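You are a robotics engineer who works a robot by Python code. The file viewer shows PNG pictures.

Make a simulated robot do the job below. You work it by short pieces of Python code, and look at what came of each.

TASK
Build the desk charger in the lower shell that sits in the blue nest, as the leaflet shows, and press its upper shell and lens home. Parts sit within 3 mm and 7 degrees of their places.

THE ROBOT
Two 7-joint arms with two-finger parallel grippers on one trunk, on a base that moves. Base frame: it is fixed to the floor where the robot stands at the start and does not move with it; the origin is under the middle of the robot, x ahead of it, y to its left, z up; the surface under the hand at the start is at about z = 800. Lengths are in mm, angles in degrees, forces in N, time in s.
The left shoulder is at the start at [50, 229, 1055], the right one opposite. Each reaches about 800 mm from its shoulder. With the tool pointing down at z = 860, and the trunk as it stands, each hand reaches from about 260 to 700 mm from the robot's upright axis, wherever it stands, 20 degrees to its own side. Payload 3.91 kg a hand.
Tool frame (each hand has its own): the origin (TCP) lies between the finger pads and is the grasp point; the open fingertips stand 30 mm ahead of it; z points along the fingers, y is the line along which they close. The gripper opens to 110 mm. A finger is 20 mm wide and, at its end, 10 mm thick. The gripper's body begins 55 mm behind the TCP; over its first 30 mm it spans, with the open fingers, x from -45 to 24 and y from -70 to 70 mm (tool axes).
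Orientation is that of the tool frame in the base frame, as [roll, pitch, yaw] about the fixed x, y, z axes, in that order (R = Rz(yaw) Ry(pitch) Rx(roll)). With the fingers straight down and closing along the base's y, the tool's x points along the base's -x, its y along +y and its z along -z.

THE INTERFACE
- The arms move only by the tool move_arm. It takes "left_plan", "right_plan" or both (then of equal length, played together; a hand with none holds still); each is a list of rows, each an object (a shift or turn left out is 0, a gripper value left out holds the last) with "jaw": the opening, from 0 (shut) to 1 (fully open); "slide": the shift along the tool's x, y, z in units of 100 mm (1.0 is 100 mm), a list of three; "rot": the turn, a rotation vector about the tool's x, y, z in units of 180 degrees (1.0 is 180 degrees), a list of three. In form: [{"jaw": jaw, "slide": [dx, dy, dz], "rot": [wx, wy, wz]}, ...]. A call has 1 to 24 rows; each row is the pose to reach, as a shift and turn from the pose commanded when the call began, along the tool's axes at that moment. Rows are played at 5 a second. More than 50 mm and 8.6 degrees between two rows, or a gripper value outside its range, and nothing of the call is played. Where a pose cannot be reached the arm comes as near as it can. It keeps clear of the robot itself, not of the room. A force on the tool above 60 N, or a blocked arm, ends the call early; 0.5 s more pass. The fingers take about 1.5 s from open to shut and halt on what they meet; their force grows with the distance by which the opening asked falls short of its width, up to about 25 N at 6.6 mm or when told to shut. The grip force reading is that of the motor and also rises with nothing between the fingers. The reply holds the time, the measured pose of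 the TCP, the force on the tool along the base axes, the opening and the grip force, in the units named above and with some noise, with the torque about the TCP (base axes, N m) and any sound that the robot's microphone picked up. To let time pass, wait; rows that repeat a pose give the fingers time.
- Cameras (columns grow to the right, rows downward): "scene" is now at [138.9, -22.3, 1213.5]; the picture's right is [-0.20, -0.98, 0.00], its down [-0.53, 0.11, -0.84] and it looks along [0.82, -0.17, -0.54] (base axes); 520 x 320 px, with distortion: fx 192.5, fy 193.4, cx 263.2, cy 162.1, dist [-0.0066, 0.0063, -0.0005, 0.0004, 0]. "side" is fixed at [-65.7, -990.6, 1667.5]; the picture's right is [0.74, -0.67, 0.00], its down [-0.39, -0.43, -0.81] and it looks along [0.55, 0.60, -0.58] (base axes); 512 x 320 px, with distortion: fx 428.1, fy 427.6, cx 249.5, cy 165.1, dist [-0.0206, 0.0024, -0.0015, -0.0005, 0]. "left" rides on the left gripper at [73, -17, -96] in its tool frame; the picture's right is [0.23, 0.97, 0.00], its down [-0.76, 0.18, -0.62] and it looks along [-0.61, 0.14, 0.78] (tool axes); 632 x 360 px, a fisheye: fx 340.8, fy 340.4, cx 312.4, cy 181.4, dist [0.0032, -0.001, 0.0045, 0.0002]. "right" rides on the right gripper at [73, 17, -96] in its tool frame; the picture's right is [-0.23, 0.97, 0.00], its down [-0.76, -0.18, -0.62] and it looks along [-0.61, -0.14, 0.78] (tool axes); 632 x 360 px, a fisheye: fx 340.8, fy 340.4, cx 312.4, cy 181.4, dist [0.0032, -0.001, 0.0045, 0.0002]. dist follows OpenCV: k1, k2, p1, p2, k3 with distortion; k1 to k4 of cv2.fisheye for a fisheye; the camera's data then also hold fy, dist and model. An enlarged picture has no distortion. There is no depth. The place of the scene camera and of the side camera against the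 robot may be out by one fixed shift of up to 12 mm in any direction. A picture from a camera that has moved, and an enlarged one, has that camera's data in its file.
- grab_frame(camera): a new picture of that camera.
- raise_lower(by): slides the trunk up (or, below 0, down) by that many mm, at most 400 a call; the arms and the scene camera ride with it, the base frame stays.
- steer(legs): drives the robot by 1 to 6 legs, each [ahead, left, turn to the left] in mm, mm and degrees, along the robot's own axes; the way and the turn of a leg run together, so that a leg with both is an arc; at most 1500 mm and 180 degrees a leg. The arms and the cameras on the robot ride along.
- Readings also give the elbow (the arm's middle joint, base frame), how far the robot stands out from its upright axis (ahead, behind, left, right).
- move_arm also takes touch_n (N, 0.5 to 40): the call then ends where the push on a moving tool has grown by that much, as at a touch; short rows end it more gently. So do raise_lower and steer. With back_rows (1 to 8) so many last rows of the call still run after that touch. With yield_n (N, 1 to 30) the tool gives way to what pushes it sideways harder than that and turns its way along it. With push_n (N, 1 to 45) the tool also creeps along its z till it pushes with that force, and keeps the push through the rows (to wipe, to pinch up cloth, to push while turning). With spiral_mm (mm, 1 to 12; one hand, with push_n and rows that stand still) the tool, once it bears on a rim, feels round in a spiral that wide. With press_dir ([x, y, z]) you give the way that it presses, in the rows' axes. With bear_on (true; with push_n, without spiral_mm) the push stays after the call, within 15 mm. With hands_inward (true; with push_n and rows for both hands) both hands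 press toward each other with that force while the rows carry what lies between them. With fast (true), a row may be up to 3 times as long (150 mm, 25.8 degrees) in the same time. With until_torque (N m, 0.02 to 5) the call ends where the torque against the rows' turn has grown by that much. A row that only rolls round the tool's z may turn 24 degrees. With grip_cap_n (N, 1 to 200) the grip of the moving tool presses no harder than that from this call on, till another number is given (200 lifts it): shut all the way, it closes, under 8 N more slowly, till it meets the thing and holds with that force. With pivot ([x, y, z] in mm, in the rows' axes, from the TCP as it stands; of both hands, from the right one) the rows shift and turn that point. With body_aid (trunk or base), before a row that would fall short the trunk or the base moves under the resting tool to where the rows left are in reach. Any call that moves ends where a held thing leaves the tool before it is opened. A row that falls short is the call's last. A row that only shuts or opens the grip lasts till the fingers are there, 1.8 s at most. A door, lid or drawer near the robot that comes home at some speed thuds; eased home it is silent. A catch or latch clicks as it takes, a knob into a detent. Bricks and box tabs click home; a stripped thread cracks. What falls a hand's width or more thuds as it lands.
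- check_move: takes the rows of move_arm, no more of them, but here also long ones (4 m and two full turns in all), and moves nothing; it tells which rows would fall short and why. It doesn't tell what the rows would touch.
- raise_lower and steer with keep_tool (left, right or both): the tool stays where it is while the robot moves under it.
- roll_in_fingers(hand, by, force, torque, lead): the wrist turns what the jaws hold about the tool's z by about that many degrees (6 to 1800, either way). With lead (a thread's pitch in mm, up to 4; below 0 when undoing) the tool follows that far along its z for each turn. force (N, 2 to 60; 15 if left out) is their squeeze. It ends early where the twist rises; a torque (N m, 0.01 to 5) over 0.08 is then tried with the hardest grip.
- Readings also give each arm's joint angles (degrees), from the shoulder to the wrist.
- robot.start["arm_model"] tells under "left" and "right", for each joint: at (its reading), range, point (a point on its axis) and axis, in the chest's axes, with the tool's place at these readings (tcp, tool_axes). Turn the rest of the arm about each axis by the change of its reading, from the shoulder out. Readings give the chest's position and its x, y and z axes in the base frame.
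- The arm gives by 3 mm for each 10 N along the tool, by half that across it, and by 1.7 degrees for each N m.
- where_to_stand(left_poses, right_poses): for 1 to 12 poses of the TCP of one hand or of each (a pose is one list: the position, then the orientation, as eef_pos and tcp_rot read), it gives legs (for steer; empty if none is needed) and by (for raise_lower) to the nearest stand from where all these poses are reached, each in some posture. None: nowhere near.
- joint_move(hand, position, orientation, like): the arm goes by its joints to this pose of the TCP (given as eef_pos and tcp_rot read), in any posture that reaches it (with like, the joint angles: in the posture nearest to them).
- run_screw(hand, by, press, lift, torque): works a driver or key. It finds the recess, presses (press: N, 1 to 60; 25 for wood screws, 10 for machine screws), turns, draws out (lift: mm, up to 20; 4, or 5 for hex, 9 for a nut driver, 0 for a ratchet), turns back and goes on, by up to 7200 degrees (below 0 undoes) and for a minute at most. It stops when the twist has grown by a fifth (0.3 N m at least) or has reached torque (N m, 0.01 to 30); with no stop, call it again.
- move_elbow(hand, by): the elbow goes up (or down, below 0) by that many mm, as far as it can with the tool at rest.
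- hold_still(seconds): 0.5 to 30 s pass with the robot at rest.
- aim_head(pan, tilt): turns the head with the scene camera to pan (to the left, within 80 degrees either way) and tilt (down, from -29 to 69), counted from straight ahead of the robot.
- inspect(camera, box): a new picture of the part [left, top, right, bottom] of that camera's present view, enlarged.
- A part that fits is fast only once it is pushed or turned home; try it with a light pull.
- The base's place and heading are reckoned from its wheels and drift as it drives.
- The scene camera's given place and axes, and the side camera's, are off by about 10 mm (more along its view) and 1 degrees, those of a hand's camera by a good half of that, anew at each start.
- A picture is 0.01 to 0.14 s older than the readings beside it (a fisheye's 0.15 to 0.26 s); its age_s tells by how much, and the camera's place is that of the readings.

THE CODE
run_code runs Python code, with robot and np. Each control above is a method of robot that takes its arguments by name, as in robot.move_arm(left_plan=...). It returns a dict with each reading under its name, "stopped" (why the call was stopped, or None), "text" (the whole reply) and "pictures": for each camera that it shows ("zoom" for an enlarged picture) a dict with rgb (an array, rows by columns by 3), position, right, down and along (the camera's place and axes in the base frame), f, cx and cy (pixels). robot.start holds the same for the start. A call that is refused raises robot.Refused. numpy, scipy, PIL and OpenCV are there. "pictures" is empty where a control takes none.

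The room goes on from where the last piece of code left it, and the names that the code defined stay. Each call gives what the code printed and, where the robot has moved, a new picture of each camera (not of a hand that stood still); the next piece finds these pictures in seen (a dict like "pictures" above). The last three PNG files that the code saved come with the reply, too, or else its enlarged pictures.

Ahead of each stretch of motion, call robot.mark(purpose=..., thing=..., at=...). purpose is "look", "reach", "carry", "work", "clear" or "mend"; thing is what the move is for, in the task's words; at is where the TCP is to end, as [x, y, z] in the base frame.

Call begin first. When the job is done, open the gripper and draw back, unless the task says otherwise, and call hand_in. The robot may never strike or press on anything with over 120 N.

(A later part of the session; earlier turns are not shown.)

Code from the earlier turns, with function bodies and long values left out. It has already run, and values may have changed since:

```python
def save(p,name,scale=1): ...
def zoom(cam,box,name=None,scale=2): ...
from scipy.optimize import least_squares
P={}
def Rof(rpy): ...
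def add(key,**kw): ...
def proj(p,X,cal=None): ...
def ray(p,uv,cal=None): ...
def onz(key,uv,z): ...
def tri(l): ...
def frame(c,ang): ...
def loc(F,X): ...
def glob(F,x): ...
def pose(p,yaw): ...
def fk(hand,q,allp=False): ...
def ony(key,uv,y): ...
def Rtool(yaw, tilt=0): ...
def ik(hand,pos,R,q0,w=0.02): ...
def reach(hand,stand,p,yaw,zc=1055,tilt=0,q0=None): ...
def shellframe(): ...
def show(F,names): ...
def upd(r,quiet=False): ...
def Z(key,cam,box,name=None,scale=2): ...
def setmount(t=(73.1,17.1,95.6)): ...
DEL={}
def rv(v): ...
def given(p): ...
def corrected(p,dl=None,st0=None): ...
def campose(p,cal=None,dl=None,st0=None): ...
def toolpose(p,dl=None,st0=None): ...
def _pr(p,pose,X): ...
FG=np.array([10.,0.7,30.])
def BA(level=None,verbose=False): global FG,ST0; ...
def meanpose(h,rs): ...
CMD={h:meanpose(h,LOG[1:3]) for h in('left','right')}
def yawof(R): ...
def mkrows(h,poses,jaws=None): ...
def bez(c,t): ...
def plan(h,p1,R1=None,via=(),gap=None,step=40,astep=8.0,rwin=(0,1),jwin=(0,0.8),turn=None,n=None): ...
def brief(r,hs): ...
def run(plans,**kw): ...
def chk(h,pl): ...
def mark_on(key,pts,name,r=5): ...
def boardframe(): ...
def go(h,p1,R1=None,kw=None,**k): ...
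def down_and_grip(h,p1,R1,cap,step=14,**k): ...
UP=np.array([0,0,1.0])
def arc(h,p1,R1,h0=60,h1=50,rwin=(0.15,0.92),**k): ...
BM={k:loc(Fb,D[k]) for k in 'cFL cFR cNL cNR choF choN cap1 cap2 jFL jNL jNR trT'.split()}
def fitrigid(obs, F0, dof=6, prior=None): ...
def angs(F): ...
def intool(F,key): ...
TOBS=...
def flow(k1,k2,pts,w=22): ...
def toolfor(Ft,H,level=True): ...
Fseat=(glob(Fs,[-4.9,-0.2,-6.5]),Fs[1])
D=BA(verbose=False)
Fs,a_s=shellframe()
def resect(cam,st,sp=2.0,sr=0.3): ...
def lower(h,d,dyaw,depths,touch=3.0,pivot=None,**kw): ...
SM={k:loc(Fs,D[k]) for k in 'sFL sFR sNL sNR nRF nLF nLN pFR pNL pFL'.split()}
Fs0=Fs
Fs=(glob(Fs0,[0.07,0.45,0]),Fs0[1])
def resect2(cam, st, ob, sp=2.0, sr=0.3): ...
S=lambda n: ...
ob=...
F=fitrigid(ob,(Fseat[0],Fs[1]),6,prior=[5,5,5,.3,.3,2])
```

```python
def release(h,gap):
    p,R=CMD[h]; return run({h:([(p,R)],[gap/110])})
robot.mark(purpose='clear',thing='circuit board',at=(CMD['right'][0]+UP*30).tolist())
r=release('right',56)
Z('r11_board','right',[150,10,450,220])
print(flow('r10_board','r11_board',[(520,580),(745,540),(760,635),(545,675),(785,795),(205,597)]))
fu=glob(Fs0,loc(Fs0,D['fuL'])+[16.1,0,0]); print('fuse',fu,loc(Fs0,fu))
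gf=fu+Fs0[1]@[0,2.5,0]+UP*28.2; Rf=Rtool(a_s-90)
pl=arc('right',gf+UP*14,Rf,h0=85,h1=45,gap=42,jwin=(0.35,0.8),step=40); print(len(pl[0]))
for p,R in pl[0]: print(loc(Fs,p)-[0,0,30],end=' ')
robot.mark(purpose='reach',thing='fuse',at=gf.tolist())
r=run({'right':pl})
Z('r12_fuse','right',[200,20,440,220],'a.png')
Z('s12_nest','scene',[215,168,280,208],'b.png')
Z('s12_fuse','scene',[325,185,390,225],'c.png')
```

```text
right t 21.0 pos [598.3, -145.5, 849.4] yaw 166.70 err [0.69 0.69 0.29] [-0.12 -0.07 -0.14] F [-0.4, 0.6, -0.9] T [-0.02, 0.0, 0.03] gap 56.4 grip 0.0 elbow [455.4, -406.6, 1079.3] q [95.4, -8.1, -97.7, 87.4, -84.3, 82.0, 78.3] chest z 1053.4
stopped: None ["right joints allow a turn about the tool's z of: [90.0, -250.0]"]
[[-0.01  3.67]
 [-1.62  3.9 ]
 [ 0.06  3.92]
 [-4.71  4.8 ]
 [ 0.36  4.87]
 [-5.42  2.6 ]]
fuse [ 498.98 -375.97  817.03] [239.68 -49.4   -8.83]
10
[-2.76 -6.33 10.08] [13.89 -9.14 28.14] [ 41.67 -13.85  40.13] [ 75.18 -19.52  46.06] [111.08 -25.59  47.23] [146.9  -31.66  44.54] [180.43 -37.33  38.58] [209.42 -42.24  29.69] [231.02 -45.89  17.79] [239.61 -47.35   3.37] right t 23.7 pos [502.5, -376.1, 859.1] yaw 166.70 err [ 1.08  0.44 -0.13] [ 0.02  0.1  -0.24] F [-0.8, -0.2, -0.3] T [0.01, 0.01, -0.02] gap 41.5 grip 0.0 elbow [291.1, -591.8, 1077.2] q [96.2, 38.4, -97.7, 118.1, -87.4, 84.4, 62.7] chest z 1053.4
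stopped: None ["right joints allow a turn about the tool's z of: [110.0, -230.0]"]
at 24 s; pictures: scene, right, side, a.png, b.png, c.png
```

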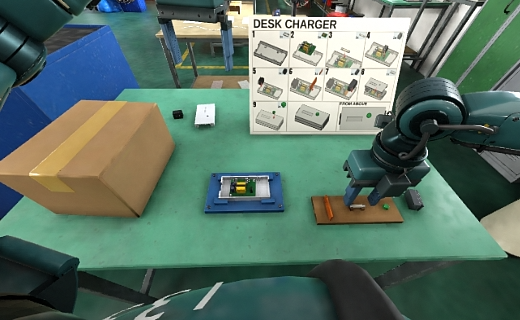

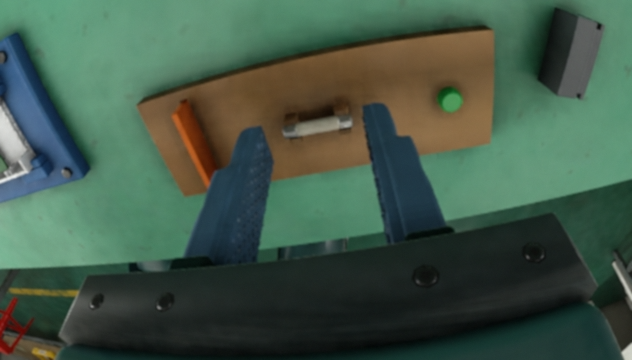

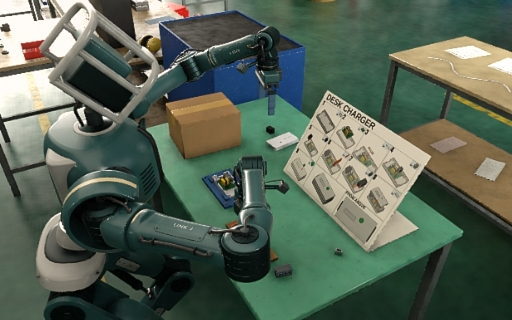

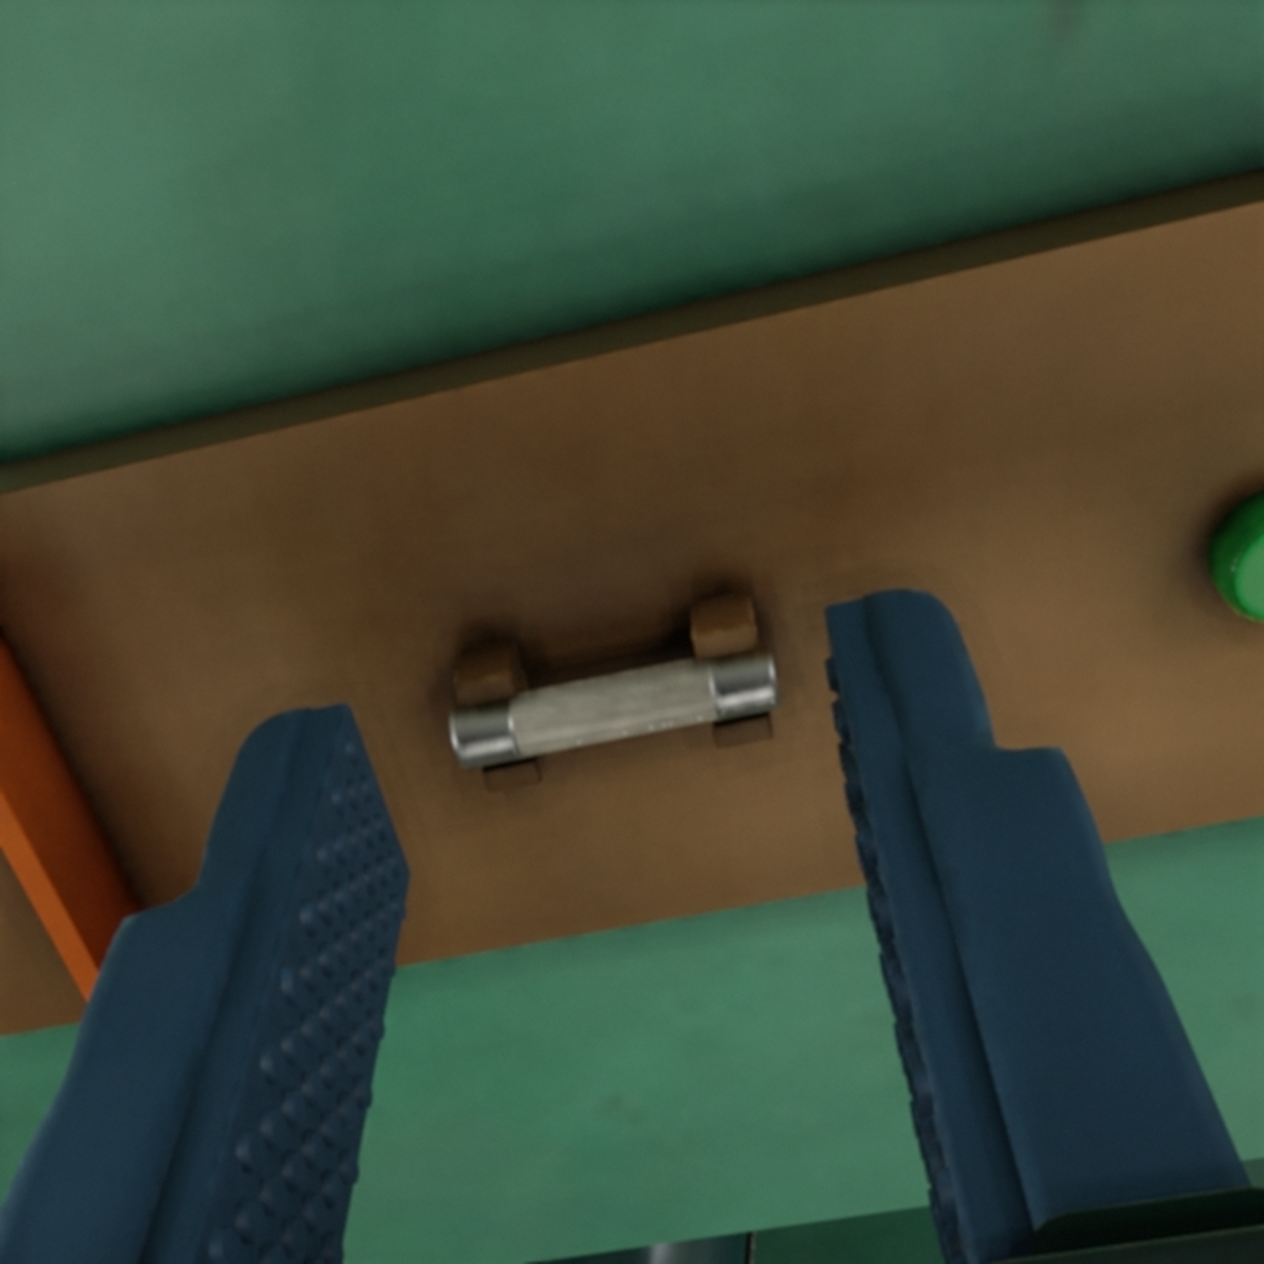

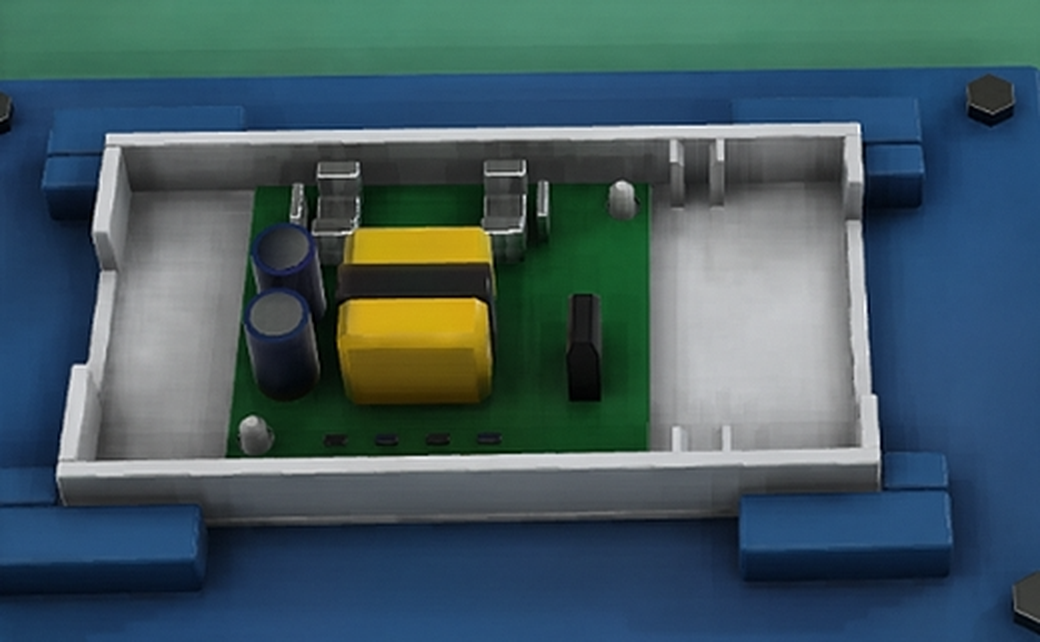

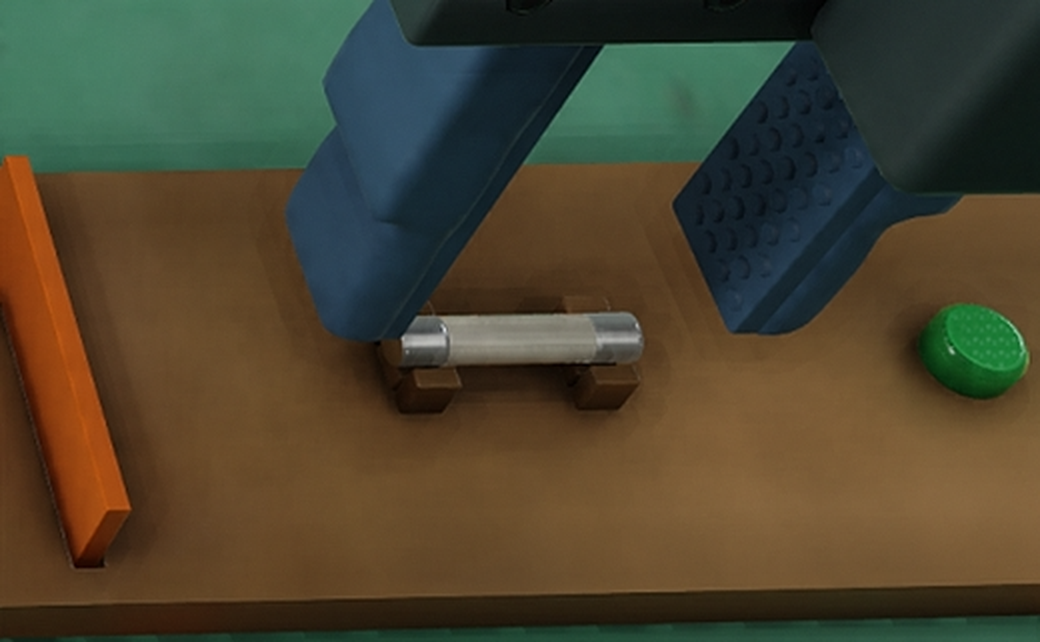

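```python
Z('r12_L','right',[130,85,230,200],'a.png')
Z('r12_R','right',[420,15,510,150],'b.png')
Z('r12_f','right',[278,95,358,150],'c.png')
```

```text
at 24 s; pictures: a.png, b.png, c.png
```

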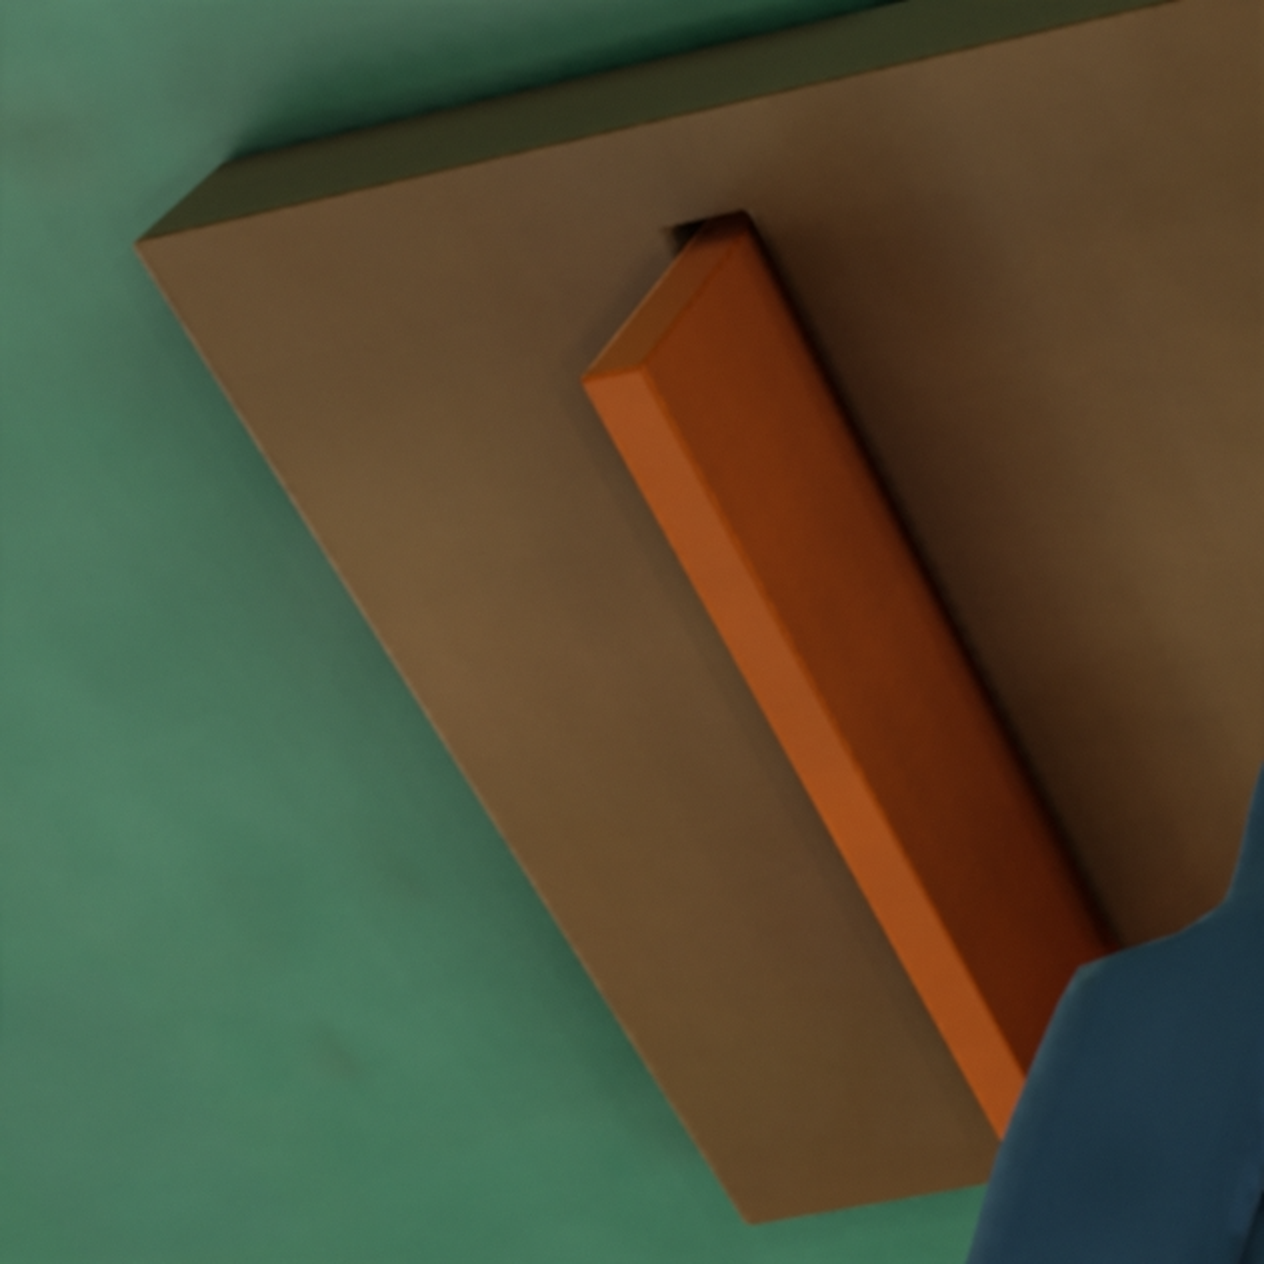

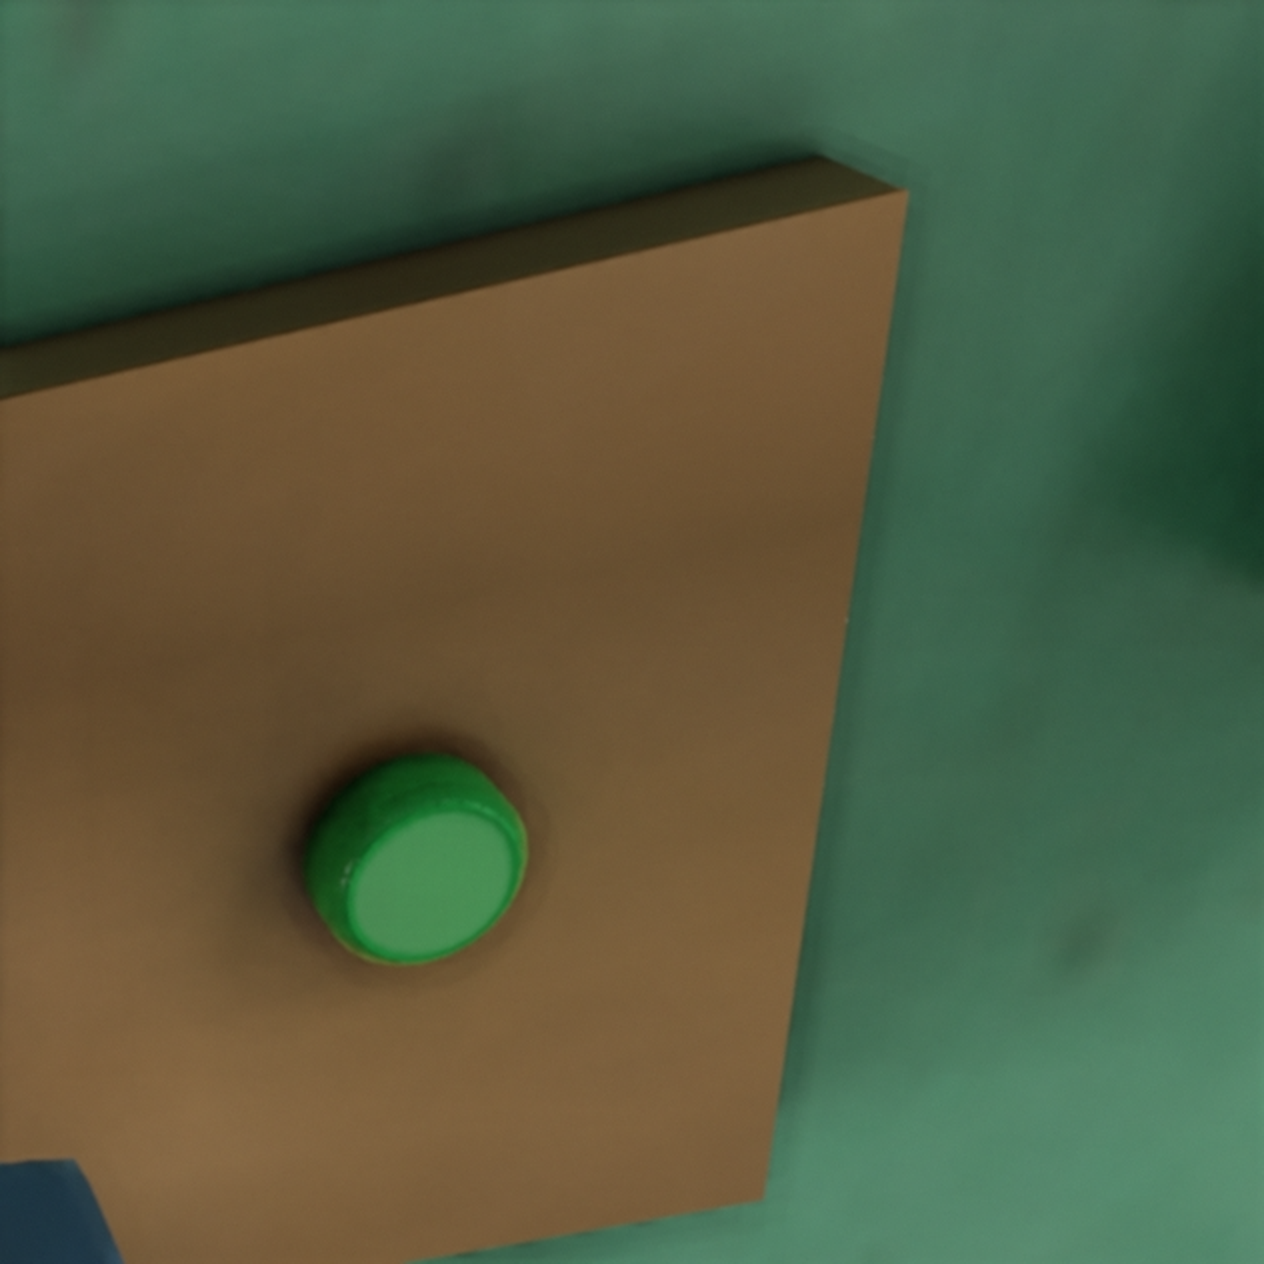

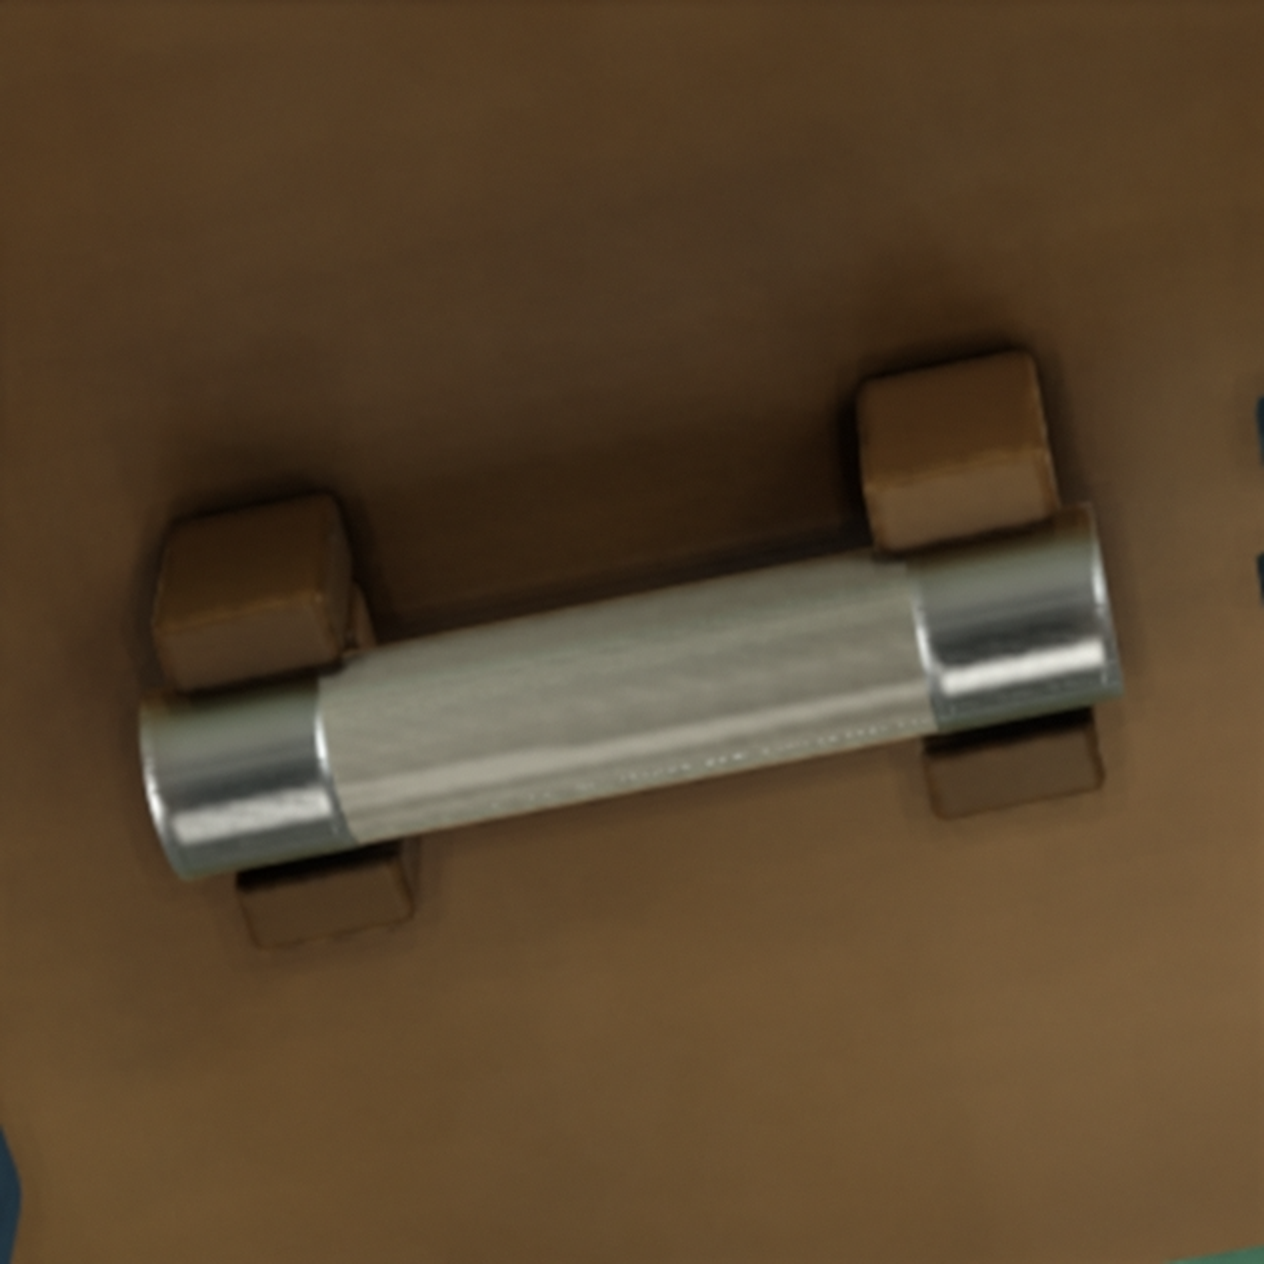

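```python
add('r12_L',tFL=(135,242),tNL=(749,1225),wF=(613,375))
add('r12_R',tFR=(908,190),tNR=(764,1200),lens=(434,885))
add('r12_f',fuL=(168,787),fuR=(1106,600),kNL=(324,902),kNR=(1014,768))
add('s12_fuse',wN=(119,510),wF=(18,156),lens=(984,338),kNL=(434,379),kNR=(611,375))
add('s12_nest',bFR=(991,94))
TOBS+=[('r12_fuse','r12_fuse',1,-1,20.75,(348,704)),('r12_fuse','r12_fuse',-1,-1,20.75,(411,872)),('r12_fuse','r12_fuse',1,1,20.75,(825,607)),
 ('s12_fuse','r12_fuse',1,1,20.75,(672,204)),('s12_fuse','r12_fuse',-1,1,20.75,(729,333))]
D=BA(verbose=True); Fs0,a_s=shellframe(); Fs=(glob(Fs0,[0.07,0.45,0]),Fs0[1]); print(Fs0[0],a_s)
for k in 'fuL fuR kNL kNR wN wF lens tFL tFR tNL tNR'.split(): print(k,loc(Fs0,D[k]))
tp,tR=toolpose(P['r12_f']); print('tool',loc(Fs0,tp),yawof(tR),'cmd',loc(Fs0,CMD['right'][0]))
zf=D['fuL'][2]
for uv in [(155,625),(328,590),(860,487),(1047,450)]: print('blk',loc(Fs0,onz('r12_f',uv,D['kNL'][2])))
print('dia',loc(Fs0,onz('r12_f',(600,601),zf))-loc(Fs0,onz('r12_f',(640,789),zf)), ray(P['r12_f'],(620,695))[1])
```

```text
rms 0.72 it 5
bad [('s12_fuse', 'kNR', [3.0, -0.6])]
{'scene': array([-1.16,  0.97,  3.63,  0.1 ,  0.44, -0.58]), 'side': array([ 3.28, 10.88,  7.49,  0.3 , -0.21, -0.  ]), 'left': array([-3.81, -4.02,  1.33, -0.41,  0.83, -0.21]), 'right': array([ 0.58,  1.27, -1.05,  0.26, -0.75, -0.63])} 
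sd [[0.61 0.57 0.64 0.07 0.08 0.06]
 [1.41 1.02 1.62 0.04 0.06 0.06]
 [0.54 0.46 0.37 0.17 0.18 0.08]
 [0.19 0.25 0.31 0.07 0.07 0.05]] 
ST0 [-4.57 -0.51  0.27] FG [ 9.69  0.95 29.99] 
TOBS [ 0.37  0.31 -0.25  0.14 -0.24 -0.29  0.24  0.36 -1.71  0.17 -1.07  0.81 -1.79  0.19 -0.21  0.19 -0.28  0.06 -0.14  0.13  0.39 -0.59  0.34 -0.5   0.3   1.17
 -0.33  0.35  0.32 -1.55  0.42 -0.72  2.02 -1.53 -1.78 -0.67 -1.01 -0.39 -0.01  0.61 -0.15 -0.71 -0.29  0.51 -0.35 -0.53 -0.99  0.92 -0.22  1.34]
{('left', 2): [0.29, 0.17, -0.1, 0.03, -0.04, -0.01], ('right', 0): [-0.21, -0.15, 0.4, 0.1, -0.06, 0.06], ('right', 2): [-0.2, -0.0, 0.05, 0.0, 0.04, 0.06], ('scene', 0): [0.16, 0.14, -0.16, -0.0, 0.0, 0.01], ('scene', 2): [0.02, 0.01, -0.05, -0.02, -0.0, 0.01], ('right', 3): [-1.58, 0.4, 0.7, 0.06, 0.07, -0.08], ('scene', 3): [-0.03, 0.01, 0.1, 0.0, -0.01, -0.01], ('right', 5): [0.3, 1.86, -0.52, -0.25, 0.03, -0.57], ('scene', 5): [-0.03, -0.3, -0.18, -0.01, 0.01, -0.02], ('right', 6): [1.02, -0.06, -0.35, 0.0, -0.06, -0.03], ('scene', 6): [-0.01, 0.07, 0.02, 0.01, 0.01, 0.02], ('right', 9): [-0.64, -0.56, 0.06, 0.0, -0.01, 0.03], ('scene', 9): [0.02, 0.03, 0.09, 0.0, -0.01, -0.02], ('scene', 10): [-0.06, 0.02, 0.05, 0.0, 0.0, -0.01], ('right', 10): [-0.83, -1.41, 1.89, -0.14, -0.33, 0.09], ('right', 12): [0.38, -0.72, -0.11, 0.04, -0.09, 0.16], ('scene', 12): [-0.03, -0.0, 0.15, -0.0, 0.0, 0.01]}
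[ 601.22 -153.46  825.43] -103.1089081128513
fuL [223.78 -49.51  -8.8 ]
fuR [255.89 -49.43  -8.84]
kNL [227.88 -55.04  -8.71]
kNR [251.9  -55.03  -8.81]
wN [177.93 -75.98  -1.98]
wF [177.93 -24.12  -2.02]
lens [304.77 -49.91 -10.57]
tFL [150.2  -18.12 -16.39]
tFR [329.79 -18.12 -16.37]
tNL [150.21 -81.92 -16.31]
tNR [329.74 -81.79 -16.34]
tool [239.54 -46.75  33.48] 166.90025083900997 cmd [239.9  -46.61  33.8 ]
blk [225.1  -43.47  -8.71]
blk [231.01 -43.47  -8.71]
blk [248.76 -43.62  -8.71]
blk [254.86 -43.65  -8.71]
dia [0.24 7.2  0.  ] [-0.44  0.21 -0.87]
at 24 s; pictures: none, as the robot has not moved
```

```python
r=go('right',CMD['right'][0]+Fs0[1]@[0.3,-0.25,-14.1],step=6,gap=38,kw=dict(grip_cap_n=6))
Z('r13_f','right',[265,85,375,160],'a.png')
Z('s13_fuse','scene',[335,190,380,218],'b.png')
```

```text
right t 24.7 pos [501.4, -375.9, 845.9] yaw 166.70 err [0.29 0.87 0.77] [ 0.02  0.1  -0.24] F [0.3, 0.1, 0.3] T [0.02, -0.03, 0.0] gap 38.3 grip 0.0 elbow [298.1, -590.7, 1076.0] q [95.3, 38.1, -99.7, 118.0, -89.2, 82.4, 63.0] chest z 1054.4
stopped: None ["right joints allow a turn about the tool's z of: [110.0, -230.0]"]
at 25 s; pictures: scene, right, side, a.png, b.png
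```

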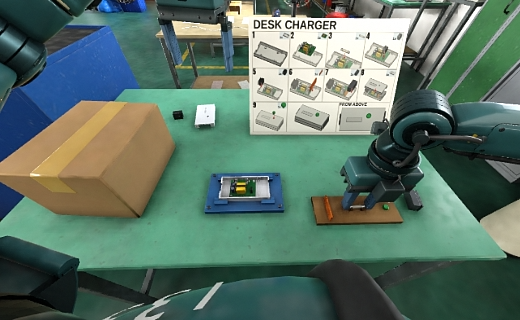

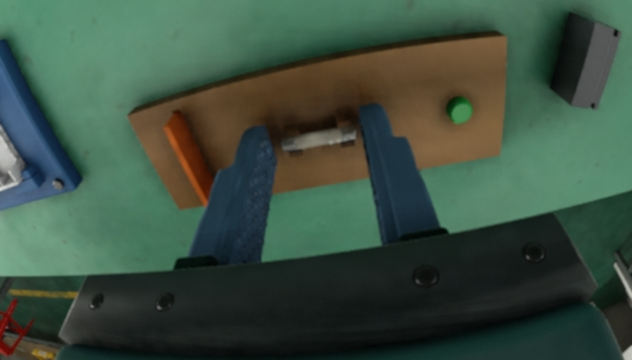

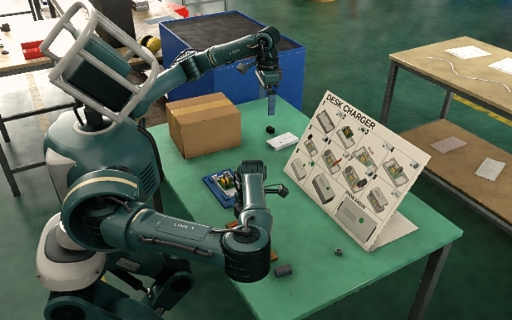

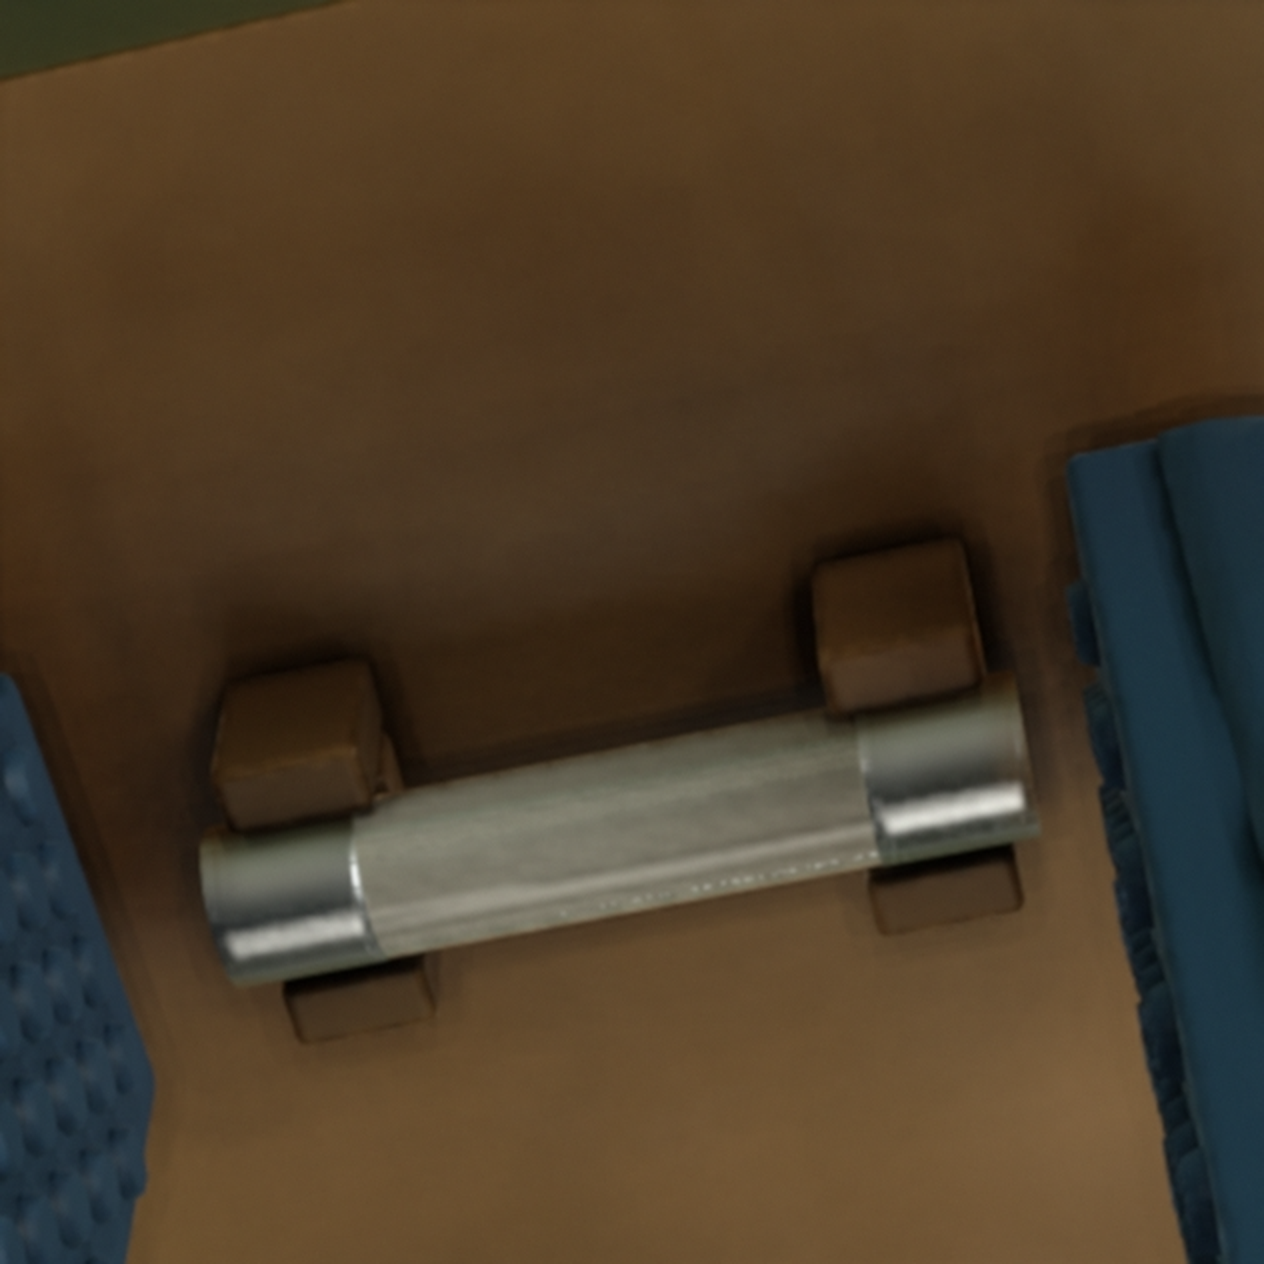

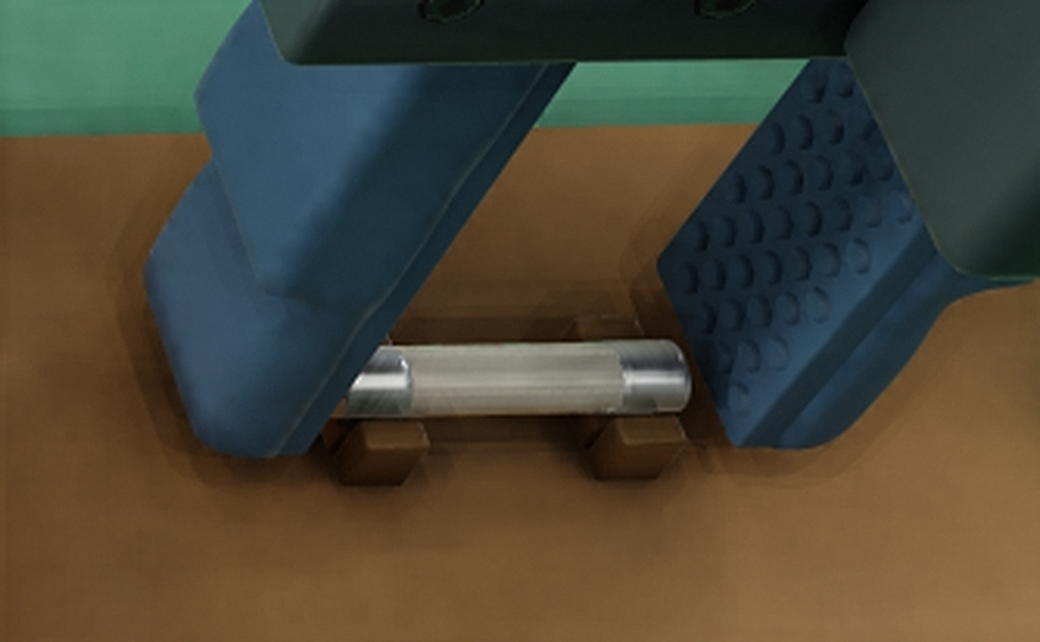

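```python
def fingerpt(key,sx,sy,gap):
    tp,tR=toolpose(P[key]); return tp+tR@np.array([sx*FG[0],sy*(gap/2+FG[1]),FG[2]])
def fit_hand(hk,ob,fob=(),sp=2.0,sr=0.2,skey=None):
    # pose of the hand from its own picture (ob: picture, world point, uv) and its fingertips in other pictures (fob: picture, sx, sy, gap, uv)
    key=(P[hk]['cam'],P[hk]['st'])
    def sg(k,X): return np.hypot(1.3,0.08*P[k]['f']*P[k]['scale']/np.linalg.norm(X-P[k]['position']))
    def f(x):
        DEL[key]=x; r=[(proj(P[k],X)-np.array(uv))/sg(k,X) for k,X,uv in ob]
        for k,sx,sy,g,uv in fob:
            X=fingerpt(hk,sx,sy,g); r.append((proj(P[k],X)-np.array(uv))/sg(k,X)/2)
        return np.concatenate(r+[x[:3]/sp,x[3:]/sr])
    s=least_squares(f,np.zeros(6)); f(s.x); print('hand',key,s.x,'res',np.round(s.fun[:-6],1)); return toolpose(P[hk])
resect2('scene',13,[('s13_fuse',D['kNL'],(395,433)),('s13_fuse',D['kNR'],(652,430))],0.4,0.03)
tp,tR=fit_hand('r13_f',[('r13_f',D['fuL'],(221,908)),('r13_f',D['fuR'],(1026,752)),('r13_f',D['kNL'],(360,1005)),('r13_f',D['kNR'],(948,892))],[('s13_fuse',1,1,38.3,(656,262)),('s13_fuse',-1,1,38.3,(735,446)),('s13_fuse',-1,-1,38.3,(304,455))])
print(loc(Fs0,tp),yawof(tR))
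```

```text
resect scene 13 [ 0.11  0.03  0.01  0.   -0.    0.  ] res [ 0.1  0.6 -0.1 -0.6]
hand ('right', 13) [-0.88 -0.03  1.17  0.01  0.01  0.05] res [ 0.8  0.3  0.1 -0.3 -0.6 -0.1 -0.3  0.2  0.1  0.1  0.2  0.4 -0.2 -0.2]
[238.94 -47.21  21.16] 166.71075840791175
at 25 s; pictures: none, as the robot has not moved
```

```python
p=CMD['right'][0]+Fs0[1]@[0.8,0,-1.9]; R=CMD['right'][1]
r=run({'right':([(p,R),(p,R),(p,R)],[None,None,0.0])},grip_cap_n=6)
Z('r14_f','right',[265,85,375,160],'a.png')
Z('s14_fuse','scene',[335,190,380,218],'b.png')
```

```text
right t 25.8 pos [501.3, -377.4, 845.0] yaw 166.80 err [0.37 0.15 1.77] [ 0.02  0.1  -0.14] F [0.6, 0.5, 0.1] T [-0.06, 0.01, 0.02] gap 31.5 grip 5.0 elbow [293.1, -590.1, 1076.7] q [95.1, 38.3, -99.9, 118.0, -89.6, 82.2, 62.9] chest z 1054.4
stopped: None ["right joints allow a turn about the tool's z of: [110.0, -230.0]"]
at 26 s; pictures: scene, right, side, a.png, b.png
```

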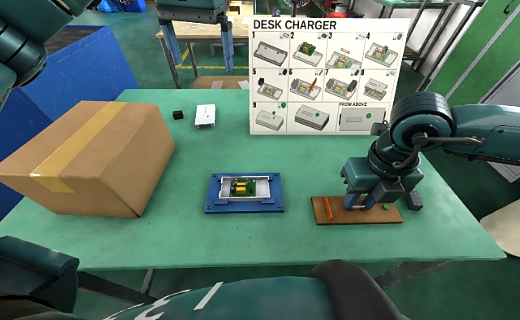

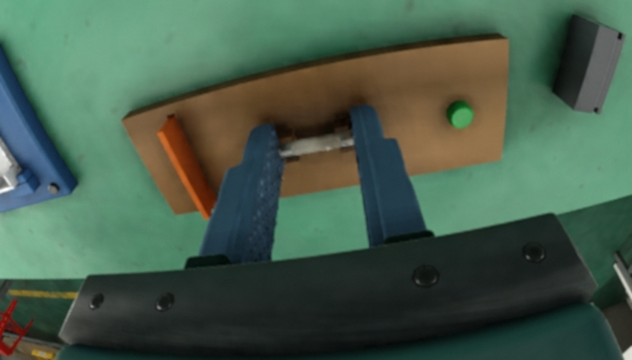

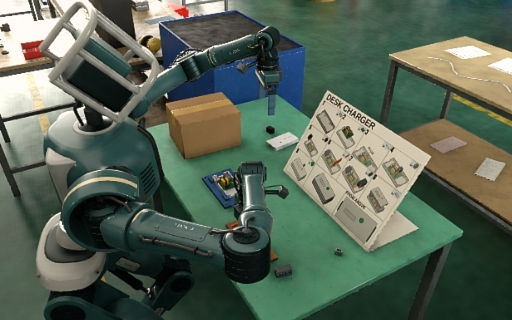

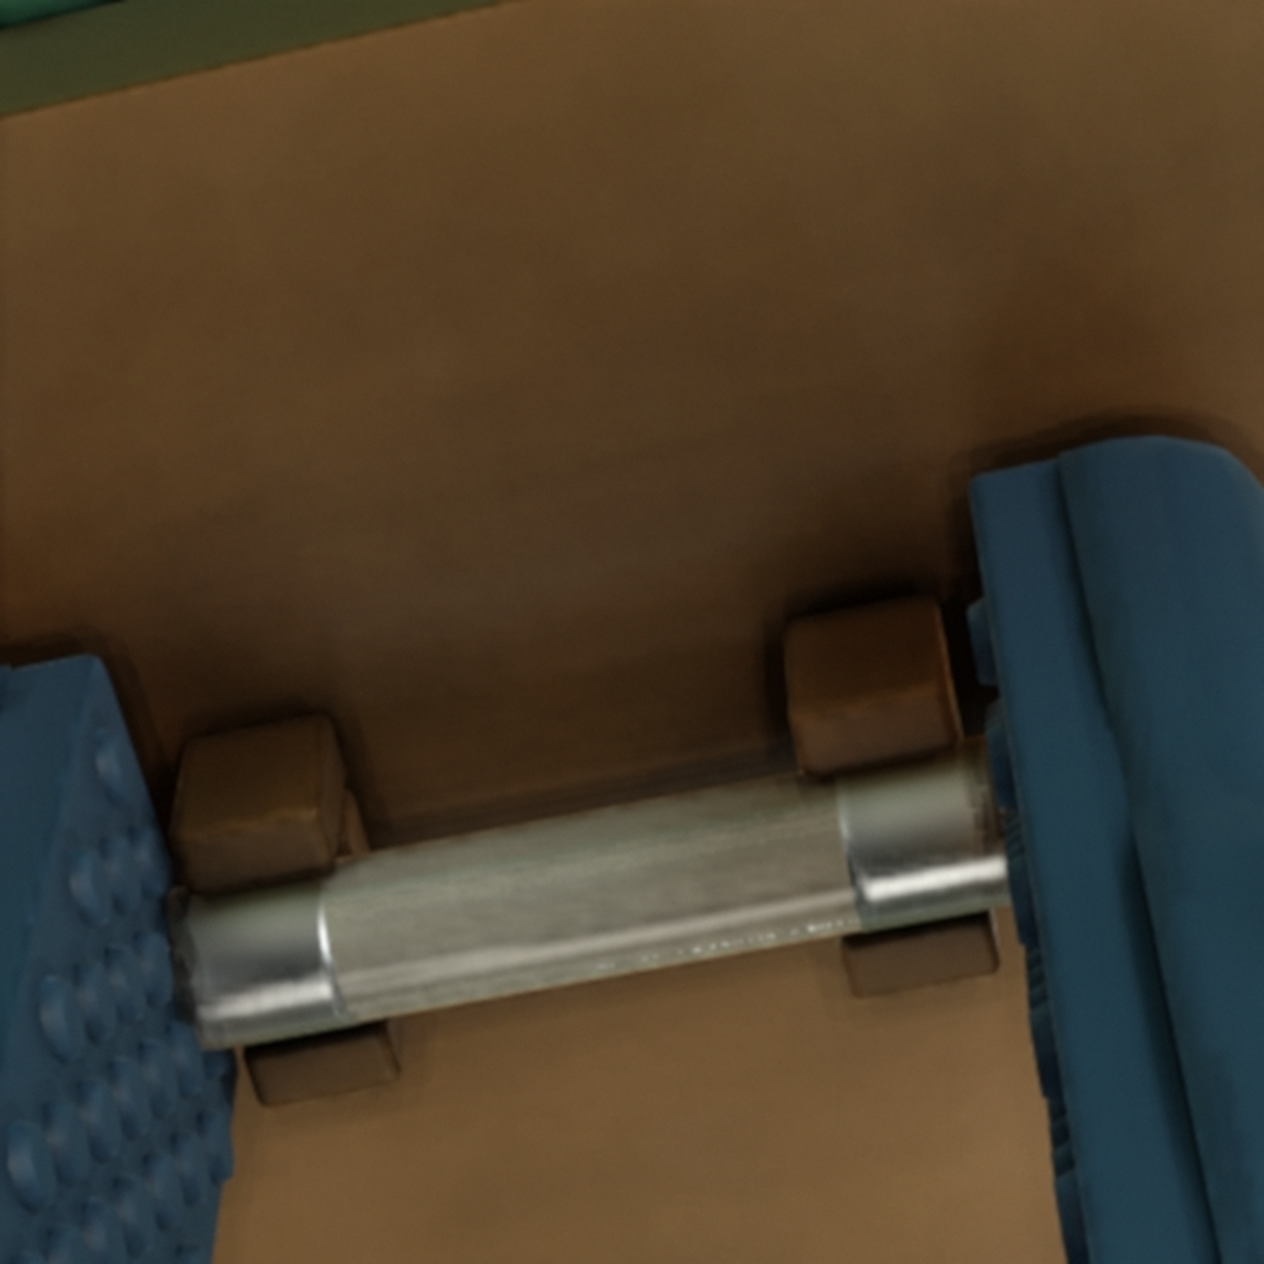

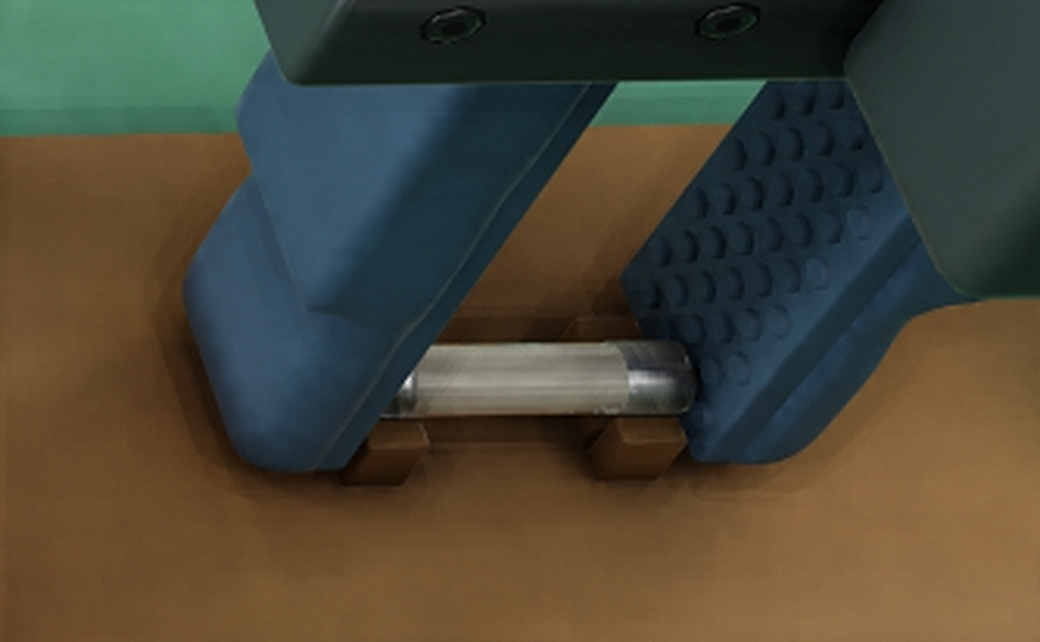

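```python
resect2('scene',14,[('s14_fuse',D['kNL'],(395,433)),('s14_fuse',D['kNR'],(652,430))],0.4,0.03)
tp,tR=fit_hand('r14_f',[('r14_f',D['kNL'],(322,1068)),('r14_f',D['kNR'],(922,956))],[('s14_fuse',1,1,31.5,(620,277)),('s14_fuse',-1,1,31.5,(698,462)),('s14_fuse',-1,-1,31.5,(340,468))])
print(loc(Fs0,tp),yawof(tR))
fc=(D['fuL']+D['fuR'])/2+Fs0[1]@[0.3,0,0]
HF=(tR.T@(fc-tp),tR.T@Fs0[1]); print('fuse in tool',HF[0])
robot.mark(purpose='carry',thing='fuse',at=glob(Fs,[-8.9,18.5,31.5]).tolist())
p,R=CMD['right']
r=run({'right':([(p+UP*2,R),(p+UP*4,R),(p+UP*4,R),(p+UP*4,R)],None)})
Z('r15_f','right',[265,85,375,160],'a.png')
Z('s15_fuse','scene',[335,190,380,218],'b.png')
print(flow('r14_f','r15_f',[(330,990),(860,880),(325,930),(600,960)],w=31))
```

```text
resect scene 14 [ 0.11  0.03  0.01  0.   -0.    0.  ] res [ 0.1  0.6 -0.1 -0.6]
hand ('right', 14) [ 0.71 -1.47  0.81 -0.03 -0.01  0.  ] res [ 0.5 -0.  -0.7 -0.1 -0.3  0.2 -0.5 -0.   0.1  0.1]
[240.27 -46.83  17.67] 166.76123009871984
fuse in tool [-2.62 -0.11 26.49]
right t 26.7 pos [502.1, -376.5, 848.4] yaw 166.70 err [1.17 1.05 1.17] [ 0.05  0.19 -0.24] F [0.4, -0.2, 0.2] T [-0.01, -0.02, 0.01] gap 31.5 grip 5.2 elbow [295.2, -588.4, 1078.0] q [95.5, 38.3, -99.4, 118.1, -88.9, 82.7, 62.8] chest z 1054.4
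stopped: None ["right joints allow a turn about the tool's z of: [110.0, -230.0]"]
[[   3.85   -0.37]
 [   3.71   -0.43]
 [   3.55   -1.85]
 [-837.64  129.97]]
at 27 s; pictures: scene, right, side, a.png, b.png
```

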